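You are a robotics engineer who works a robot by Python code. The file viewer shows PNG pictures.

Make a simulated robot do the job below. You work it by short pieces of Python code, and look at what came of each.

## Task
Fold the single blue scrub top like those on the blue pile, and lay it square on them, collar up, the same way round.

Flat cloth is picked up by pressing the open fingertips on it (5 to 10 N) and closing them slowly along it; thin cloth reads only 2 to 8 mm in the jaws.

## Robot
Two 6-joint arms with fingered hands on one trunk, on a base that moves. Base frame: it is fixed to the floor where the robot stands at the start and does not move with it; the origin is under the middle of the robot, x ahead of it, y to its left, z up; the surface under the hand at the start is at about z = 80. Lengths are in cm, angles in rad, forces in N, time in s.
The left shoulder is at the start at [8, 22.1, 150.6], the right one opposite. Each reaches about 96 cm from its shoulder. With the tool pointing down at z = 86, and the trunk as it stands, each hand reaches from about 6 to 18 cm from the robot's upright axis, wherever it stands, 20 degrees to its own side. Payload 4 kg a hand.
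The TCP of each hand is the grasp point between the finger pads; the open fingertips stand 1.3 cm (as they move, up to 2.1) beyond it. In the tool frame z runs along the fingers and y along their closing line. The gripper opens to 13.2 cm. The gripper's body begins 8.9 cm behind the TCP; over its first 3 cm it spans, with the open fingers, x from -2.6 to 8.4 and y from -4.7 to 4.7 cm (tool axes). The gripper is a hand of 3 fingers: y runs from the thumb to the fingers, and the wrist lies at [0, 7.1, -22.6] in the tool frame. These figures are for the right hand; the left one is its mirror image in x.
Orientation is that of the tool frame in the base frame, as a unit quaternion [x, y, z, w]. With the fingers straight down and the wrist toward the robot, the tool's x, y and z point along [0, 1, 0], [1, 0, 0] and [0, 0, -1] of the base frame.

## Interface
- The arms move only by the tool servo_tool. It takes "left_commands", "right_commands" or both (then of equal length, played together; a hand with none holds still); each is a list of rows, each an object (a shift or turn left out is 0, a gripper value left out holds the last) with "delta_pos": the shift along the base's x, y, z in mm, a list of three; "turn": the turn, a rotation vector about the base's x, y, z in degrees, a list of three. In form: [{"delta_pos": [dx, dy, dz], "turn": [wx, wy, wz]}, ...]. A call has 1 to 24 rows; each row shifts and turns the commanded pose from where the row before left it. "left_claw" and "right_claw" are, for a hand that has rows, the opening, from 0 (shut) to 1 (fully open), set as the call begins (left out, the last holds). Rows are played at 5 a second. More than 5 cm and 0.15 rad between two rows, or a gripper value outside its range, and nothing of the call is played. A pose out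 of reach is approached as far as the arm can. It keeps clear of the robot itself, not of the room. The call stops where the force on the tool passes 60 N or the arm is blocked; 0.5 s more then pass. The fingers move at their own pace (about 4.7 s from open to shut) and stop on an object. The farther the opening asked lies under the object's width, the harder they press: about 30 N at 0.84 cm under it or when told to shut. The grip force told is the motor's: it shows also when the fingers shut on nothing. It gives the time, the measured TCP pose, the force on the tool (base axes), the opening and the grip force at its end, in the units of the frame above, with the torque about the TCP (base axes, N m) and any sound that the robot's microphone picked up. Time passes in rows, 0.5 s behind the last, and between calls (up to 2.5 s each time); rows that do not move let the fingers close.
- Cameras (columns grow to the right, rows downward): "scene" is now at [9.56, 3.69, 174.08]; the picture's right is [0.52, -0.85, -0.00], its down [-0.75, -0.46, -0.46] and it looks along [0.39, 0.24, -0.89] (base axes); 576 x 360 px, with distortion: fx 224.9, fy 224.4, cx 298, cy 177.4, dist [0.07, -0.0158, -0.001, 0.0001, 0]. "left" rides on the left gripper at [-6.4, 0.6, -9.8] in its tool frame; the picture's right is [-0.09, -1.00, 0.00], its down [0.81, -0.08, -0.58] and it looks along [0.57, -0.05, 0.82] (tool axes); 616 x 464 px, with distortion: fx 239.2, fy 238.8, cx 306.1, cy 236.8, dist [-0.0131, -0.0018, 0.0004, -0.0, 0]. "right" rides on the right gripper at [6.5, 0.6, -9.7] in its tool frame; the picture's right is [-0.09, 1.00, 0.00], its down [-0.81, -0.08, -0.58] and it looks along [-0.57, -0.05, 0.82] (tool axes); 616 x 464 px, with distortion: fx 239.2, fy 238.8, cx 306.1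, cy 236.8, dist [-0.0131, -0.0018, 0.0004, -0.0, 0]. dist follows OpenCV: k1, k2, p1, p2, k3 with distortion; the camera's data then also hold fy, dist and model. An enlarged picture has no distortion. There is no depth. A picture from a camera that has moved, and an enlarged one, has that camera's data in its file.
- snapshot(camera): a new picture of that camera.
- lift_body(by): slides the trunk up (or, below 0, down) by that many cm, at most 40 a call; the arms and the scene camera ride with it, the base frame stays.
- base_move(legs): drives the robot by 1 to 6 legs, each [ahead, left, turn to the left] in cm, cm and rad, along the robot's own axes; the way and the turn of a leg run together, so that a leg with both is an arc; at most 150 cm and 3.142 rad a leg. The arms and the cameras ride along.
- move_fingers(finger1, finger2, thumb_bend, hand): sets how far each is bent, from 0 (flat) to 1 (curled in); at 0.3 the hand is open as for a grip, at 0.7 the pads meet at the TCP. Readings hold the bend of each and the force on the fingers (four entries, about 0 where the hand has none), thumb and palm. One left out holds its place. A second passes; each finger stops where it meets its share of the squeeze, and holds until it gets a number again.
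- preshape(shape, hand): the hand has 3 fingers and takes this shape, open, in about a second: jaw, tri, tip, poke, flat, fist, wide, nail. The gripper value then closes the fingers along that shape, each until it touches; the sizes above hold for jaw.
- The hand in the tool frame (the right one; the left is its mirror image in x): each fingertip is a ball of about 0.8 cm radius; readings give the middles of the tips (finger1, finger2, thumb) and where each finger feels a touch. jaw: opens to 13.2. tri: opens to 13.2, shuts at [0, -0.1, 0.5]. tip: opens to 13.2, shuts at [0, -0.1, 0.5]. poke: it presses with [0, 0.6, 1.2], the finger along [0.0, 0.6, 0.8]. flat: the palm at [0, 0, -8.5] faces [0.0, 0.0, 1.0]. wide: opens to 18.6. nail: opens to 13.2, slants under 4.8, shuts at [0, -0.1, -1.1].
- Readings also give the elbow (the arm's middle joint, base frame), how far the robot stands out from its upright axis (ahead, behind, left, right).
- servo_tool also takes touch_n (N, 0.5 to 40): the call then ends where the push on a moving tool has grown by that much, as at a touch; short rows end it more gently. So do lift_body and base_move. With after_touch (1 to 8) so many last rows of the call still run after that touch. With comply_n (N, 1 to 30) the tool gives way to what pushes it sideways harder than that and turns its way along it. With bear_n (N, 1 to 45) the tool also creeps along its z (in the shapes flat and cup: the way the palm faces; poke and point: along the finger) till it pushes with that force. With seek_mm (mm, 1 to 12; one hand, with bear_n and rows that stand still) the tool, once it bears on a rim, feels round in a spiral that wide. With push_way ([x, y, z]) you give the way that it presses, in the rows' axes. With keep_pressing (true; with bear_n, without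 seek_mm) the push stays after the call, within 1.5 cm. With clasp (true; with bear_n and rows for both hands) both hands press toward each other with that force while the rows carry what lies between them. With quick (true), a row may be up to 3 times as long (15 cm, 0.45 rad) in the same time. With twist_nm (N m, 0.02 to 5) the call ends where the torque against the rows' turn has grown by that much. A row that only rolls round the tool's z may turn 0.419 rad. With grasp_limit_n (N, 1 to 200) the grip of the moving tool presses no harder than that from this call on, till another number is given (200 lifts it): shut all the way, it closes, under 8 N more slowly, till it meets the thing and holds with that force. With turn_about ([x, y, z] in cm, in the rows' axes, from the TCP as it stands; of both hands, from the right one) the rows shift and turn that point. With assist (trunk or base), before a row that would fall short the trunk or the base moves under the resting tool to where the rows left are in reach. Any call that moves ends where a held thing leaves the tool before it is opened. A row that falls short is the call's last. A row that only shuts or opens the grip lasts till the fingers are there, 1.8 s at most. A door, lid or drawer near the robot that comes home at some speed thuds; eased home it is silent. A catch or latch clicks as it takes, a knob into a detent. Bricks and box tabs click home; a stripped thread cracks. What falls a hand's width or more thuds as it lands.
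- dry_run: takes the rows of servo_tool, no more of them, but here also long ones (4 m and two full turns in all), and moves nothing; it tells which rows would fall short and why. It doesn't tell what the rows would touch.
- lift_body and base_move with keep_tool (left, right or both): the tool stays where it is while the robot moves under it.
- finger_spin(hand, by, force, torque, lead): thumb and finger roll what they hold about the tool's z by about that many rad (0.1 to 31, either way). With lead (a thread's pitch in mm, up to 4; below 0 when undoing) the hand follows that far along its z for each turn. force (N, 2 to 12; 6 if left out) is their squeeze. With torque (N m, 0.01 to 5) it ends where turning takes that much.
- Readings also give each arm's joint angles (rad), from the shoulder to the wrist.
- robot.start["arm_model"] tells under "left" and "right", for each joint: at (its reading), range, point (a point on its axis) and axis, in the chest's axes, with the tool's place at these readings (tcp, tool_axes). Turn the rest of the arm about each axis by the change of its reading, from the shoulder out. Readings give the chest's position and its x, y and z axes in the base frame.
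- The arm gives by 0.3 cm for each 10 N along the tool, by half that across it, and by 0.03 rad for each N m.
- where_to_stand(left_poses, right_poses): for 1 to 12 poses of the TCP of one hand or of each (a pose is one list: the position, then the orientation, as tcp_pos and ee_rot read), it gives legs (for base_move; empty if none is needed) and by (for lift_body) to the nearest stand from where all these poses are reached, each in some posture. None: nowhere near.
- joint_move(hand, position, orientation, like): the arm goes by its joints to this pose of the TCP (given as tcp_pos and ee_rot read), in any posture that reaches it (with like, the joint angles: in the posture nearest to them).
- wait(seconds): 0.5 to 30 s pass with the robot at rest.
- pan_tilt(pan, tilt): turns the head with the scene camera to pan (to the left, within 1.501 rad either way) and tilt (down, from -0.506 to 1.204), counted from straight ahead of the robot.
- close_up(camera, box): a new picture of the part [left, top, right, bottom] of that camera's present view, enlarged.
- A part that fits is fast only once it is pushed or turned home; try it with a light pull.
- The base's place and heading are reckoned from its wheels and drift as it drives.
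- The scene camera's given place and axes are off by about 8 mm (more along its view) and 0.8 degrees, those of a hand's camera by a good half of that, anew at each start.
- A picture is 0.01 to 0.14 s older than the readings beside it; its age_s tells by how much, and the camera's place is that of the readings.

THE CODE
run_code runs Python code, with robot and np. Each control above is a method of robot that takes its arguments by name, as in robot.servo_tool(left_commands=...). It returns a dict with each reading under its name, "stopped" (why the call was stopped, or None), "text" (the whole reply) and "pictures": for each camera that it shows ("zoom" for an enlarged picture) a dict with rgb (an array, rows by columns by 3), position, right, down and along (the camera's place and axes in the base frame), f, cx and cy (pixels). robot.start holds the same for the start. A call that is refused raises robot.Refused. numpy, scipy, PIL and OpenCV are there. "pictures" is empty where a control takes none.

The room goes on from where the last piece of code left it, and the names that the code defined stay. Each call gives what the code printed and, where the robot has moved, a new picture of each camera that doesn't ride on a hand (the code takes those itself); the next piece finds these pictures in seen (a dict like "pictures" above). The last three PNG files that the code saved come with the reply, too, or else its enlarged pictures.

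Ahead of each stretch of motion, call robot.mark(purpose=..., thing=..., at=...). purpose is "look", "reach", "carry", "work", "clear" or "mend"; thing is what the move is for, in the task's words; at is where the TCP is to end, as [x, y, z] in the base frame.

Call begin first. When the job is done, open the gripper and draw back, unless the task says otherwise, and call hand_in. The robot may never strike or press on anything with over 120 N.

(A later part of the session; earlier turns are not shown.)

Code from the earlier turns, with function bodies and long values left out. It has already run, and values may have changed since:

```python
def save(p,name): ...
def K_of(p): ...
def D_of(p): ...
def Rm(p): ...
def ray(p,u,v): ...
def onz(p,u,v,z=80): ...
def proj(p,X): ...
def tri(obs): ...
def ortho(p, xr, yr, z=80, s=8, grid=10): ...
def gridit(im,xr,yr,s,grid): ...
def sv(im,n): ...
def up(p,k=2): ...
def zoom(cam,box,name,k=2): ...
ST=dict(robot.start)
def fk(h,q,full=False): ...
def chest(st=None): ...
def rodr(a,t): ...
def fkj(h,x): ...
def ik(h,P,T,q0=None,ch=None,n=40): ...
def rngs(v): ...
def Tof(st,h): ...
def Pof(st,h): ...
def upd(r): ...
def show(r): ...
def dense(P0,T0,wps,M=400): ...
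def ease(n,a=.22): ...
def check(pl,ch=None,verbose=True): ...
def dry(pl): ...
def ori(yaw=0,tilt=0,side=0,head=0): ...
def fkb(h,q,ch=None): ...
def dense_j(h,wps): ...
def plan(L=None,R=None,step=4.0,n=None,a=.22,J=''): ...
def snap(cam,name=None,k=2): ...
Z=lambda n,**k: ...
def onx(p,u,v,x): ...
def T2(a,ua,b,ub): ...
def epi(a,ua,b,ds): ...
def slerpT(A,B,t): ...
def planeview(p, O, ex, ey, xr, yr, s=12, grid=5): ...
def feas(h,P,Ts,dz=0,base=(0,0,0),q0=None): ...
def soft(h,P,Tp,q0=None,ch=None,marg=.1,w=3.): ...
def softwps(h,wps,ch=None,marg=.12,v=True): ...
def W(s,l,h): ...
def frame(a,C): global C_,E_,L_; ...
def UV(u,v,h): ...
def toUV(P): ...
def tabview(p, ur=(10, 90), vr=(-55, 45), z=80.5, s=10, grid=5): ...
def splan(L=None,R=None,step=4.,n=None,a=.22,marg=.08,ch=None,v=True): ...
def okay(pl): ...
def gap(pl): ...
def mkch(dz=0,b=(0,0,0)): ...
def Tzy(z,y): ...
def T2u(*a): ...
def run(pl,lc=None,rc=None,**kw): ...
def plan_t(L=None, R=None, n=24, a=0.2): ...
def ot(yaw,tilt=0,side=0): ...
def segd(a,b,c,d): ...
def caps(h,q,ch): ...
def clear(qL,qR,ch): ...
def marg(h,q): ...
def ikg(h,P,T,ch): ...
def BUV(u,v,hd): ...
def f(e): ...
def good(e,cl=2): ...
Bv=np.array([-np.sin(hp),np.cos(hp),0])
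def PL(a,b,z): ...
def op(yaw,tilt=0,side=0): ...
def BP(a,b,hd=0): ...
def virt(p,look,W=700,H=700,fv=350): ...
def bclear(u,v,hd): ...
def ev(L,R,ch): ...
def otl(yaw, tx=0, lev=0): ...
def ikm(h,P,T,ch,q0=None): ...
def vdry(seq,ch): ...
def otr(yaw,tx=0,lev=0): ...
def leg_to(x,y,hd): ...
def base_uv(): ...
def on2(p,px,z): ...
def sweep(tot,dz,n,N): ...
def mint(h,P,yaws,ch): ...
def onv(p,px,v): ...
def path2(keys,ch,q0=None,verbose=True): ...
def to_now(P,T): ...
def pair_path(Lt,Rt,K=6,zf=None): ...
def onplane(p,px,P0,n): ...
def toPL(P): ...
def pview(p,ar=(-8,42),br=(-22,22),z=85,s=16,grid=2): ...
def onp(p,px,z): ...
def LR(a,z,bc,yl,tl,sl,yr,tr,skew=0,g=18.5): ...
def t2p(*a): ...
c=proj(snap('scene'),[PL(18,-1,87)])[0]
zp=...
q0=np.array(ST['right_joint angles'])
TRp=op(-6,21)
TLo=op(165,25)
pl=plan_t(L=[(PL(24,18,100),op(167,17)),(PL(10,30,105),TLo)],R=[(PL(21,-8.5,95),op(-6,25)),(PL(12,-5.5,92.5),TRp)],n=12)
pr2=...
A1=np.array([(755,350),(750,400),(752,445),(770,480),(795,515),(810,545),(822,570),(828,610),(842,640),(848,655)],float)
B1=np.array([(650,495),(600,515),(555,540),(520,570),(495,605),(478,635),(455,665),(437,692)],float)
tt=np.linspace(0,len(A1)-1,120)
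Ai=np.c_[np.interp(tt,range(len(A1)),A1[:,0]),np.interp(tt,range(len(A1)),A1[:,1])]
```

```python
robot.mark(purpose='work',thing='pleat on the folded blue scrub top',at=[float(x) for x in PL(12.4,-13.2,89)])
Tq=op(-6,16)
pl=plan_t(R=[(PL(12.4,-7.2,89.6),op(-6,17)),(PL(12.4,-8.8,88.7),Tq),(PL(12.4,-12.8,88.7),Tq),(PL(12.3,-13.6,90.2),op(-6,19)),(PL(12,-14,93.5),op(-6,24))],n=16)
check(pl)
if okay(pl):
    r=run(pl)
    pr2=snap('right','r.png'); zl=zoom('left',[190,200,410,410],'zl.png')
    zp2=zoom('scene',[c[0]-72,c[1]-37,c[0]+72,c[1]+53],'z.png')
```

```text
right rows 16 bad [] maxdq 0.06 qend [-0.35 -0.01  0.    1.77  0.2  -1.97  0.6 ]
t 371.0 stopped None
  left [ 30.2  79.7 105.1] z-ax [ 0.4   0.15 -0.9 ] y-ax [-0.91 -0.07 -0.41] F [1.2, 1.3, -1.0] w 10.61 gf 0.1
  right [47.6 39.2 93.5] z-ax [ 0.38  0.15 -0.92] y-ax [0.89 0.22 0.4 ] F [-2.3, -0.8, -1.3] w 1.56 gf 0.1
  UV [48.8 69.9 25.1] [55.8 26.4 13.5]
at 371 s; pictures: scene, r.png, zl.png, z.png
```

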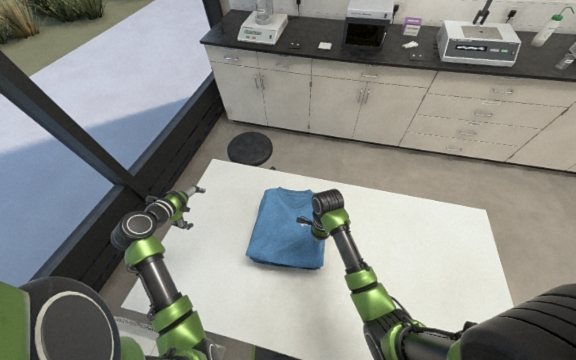

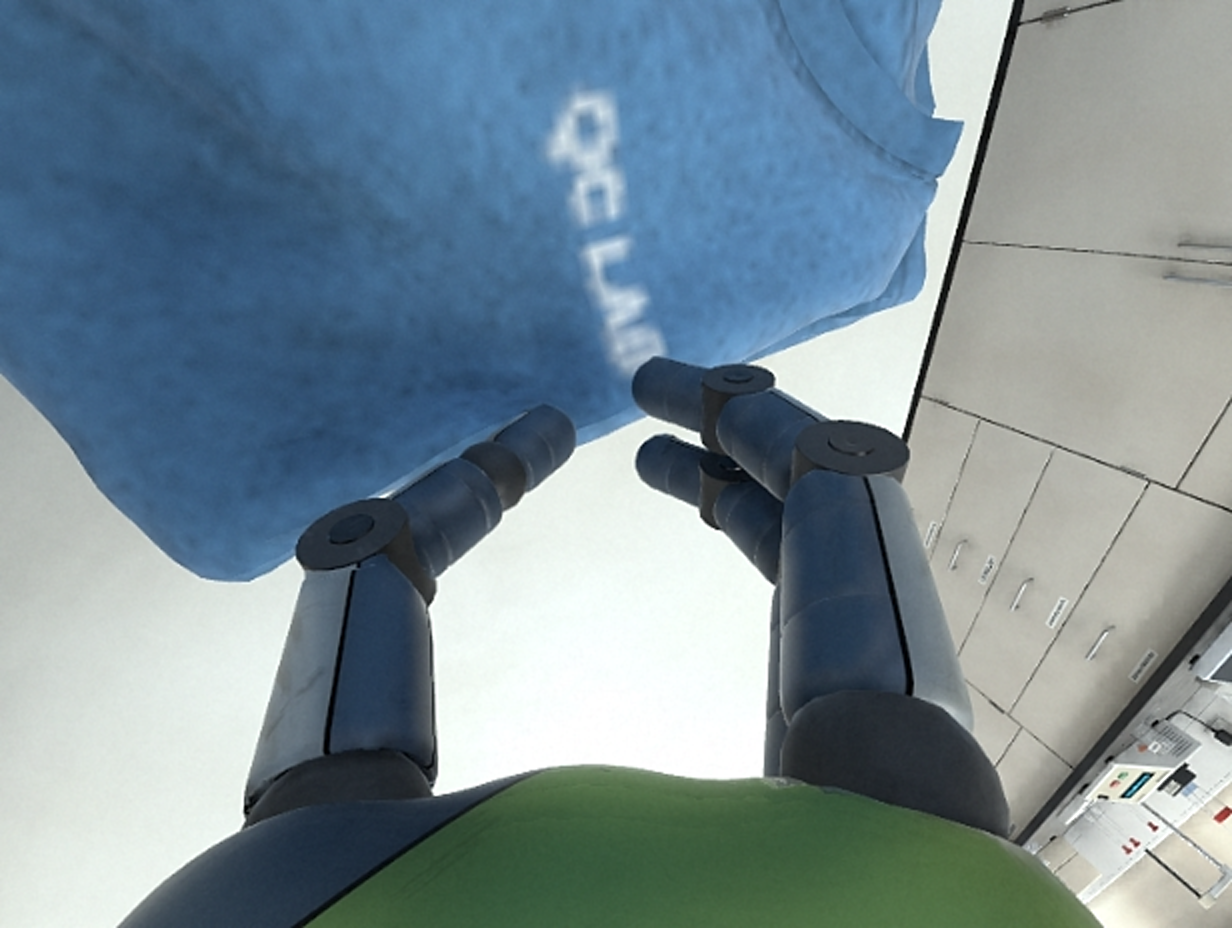

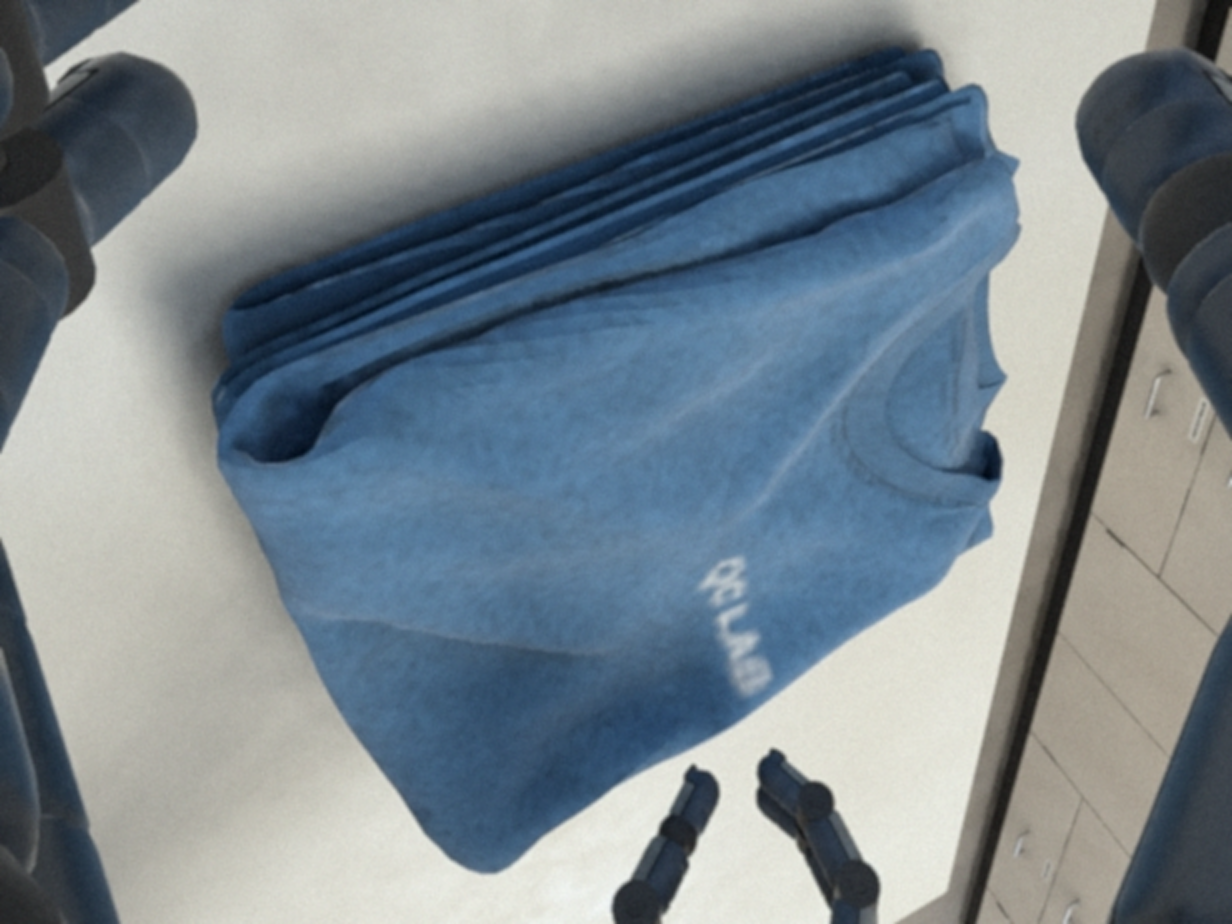

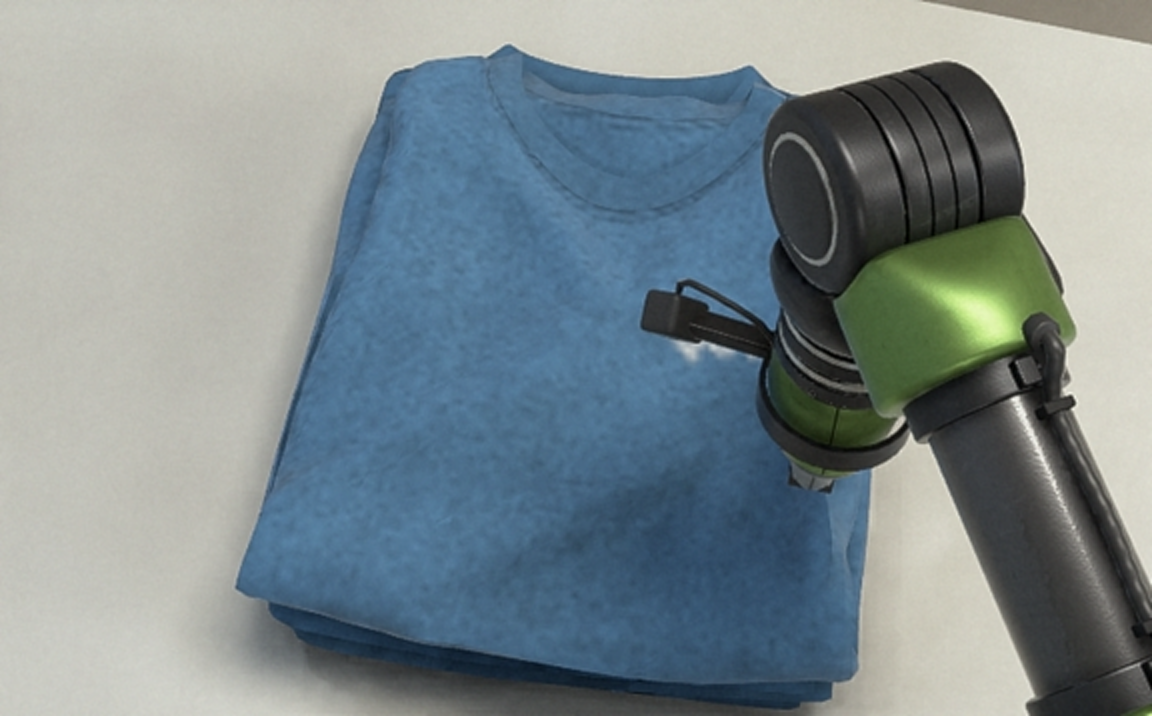

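```python
robot.mark(purpose='clear',thing='folded blue scrub top',at=[float(x) for x in PL(6,-32,105)])
pl=plan_t(R=[(PL(11,-18,98),op(-6,33)),(PL(6,-32,105),op(-8,52))],n=10)
check(pl)
if okay(pl):
    r=run(pl,rc=.8)
    zp=zoom('scene',[c[0]-72,c[1]-37,c[0]+72,c[1]+53],'z.png')
    sv(pview(zp,z=87.5),'p.png')
```

```text
right rows 10 bad [] maxdq 0.11 qend [ 0.19 -0.55  0.    2.42  0.11 -1.67  0.03]
t 373.5 stopped None
  left [ 30.1  79.7 105.1] z-ax [ 0.4   0.15 -0.9 ] y-ax [-0.91 -0.07 -0.41] F [1.2, 1.5, -0.9] w 10.61 gf 0.1
  right [ 48.5  20.4 105.1] z-ax [ 0.74  0.29 -0.61] y-ax [0.61 0.09 0.78] F [-2.9, -0.3, -2.5] w 10.4 gf 0.0
  UV [48.8 69.9 25.1] [52.   7.8 25.1]
at 374 s; pictures: scene, z.png, p.png
```

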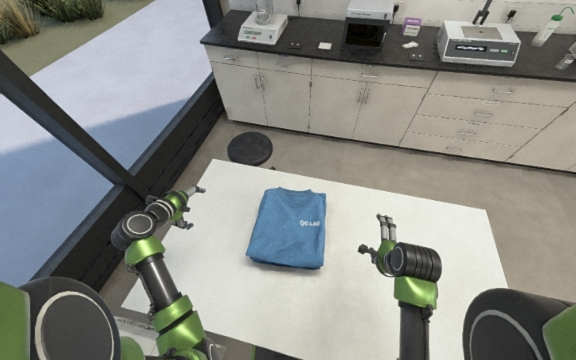

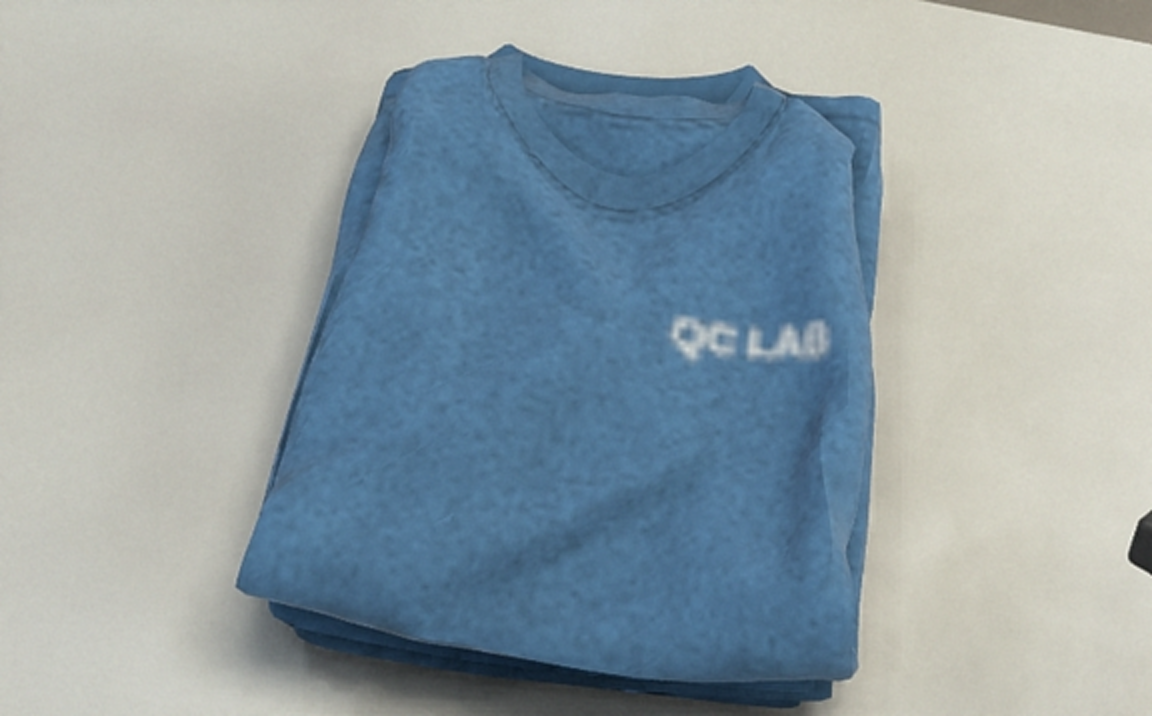

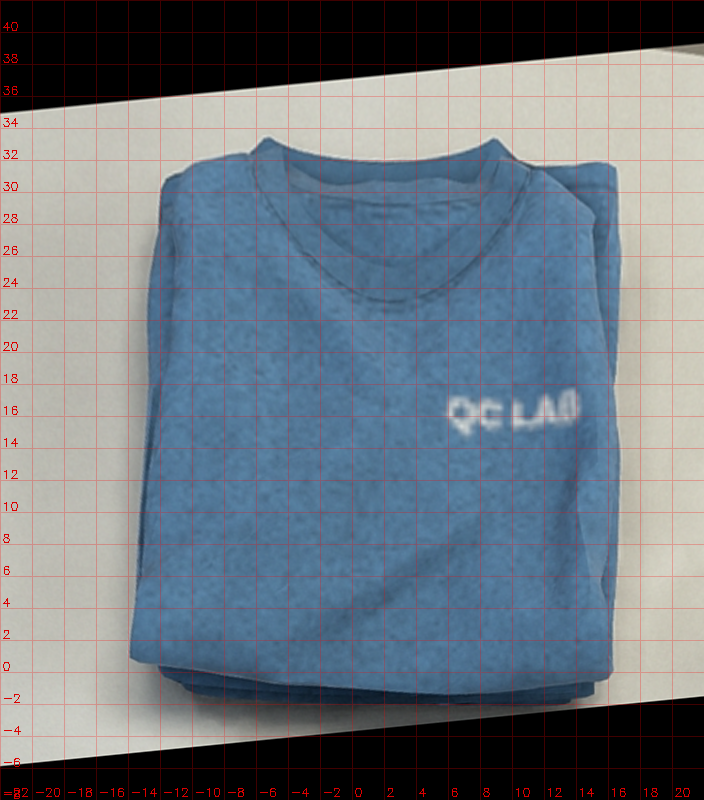

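```python
zl=zoom('left',[190,200,410,410],'zl.png'); pr=snap('right','r.png')
print('corners',[tuple(map(float,onp(zp,p,z))) for p,z in[((236,588),89),((857,675),88.5),((880,100),87),((390,75),86)]])
print('logo',onp(zp,(750,340),87.7),'neck',onp(zp,(620,211),87))
```

```text
corners [(0.4, 13.4), (-0.5, -16.3), (32.0, -16.6), (31.5, 12.1)]
logo [ 16.1 -10.2] neck [23.3 -2.5]
at 374 s; pictures: zl.png, r.png
```

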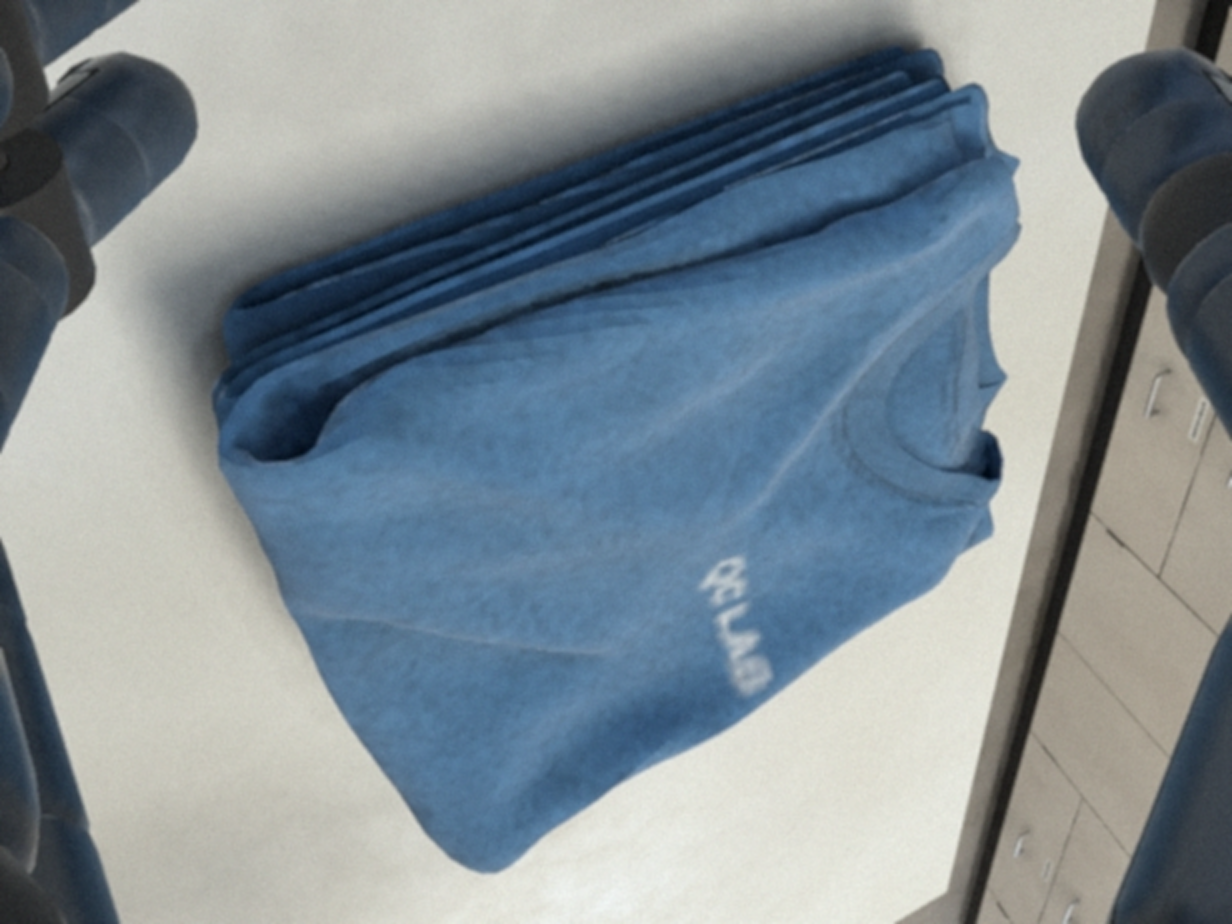

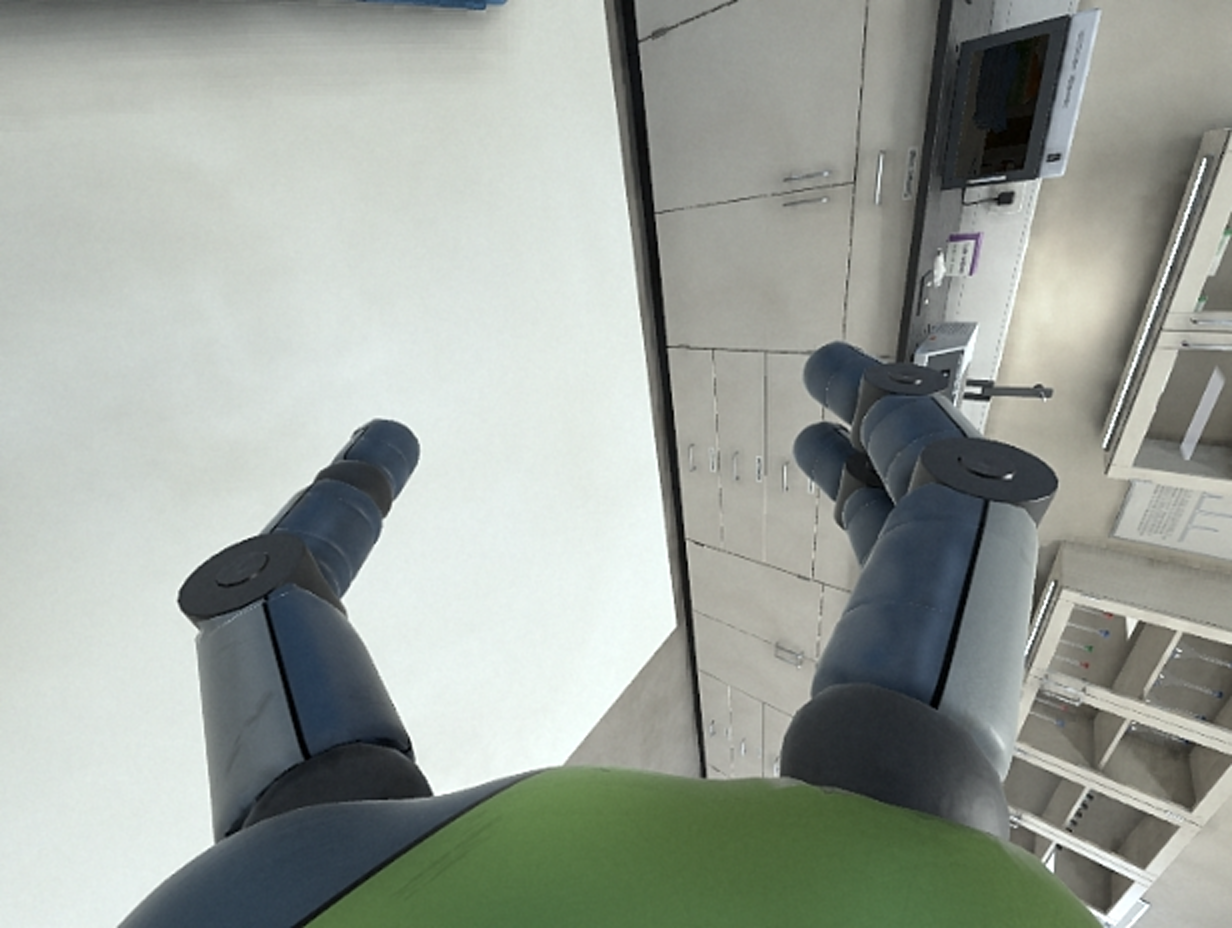

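Request:
hand_in()

```text
Handed in.
```

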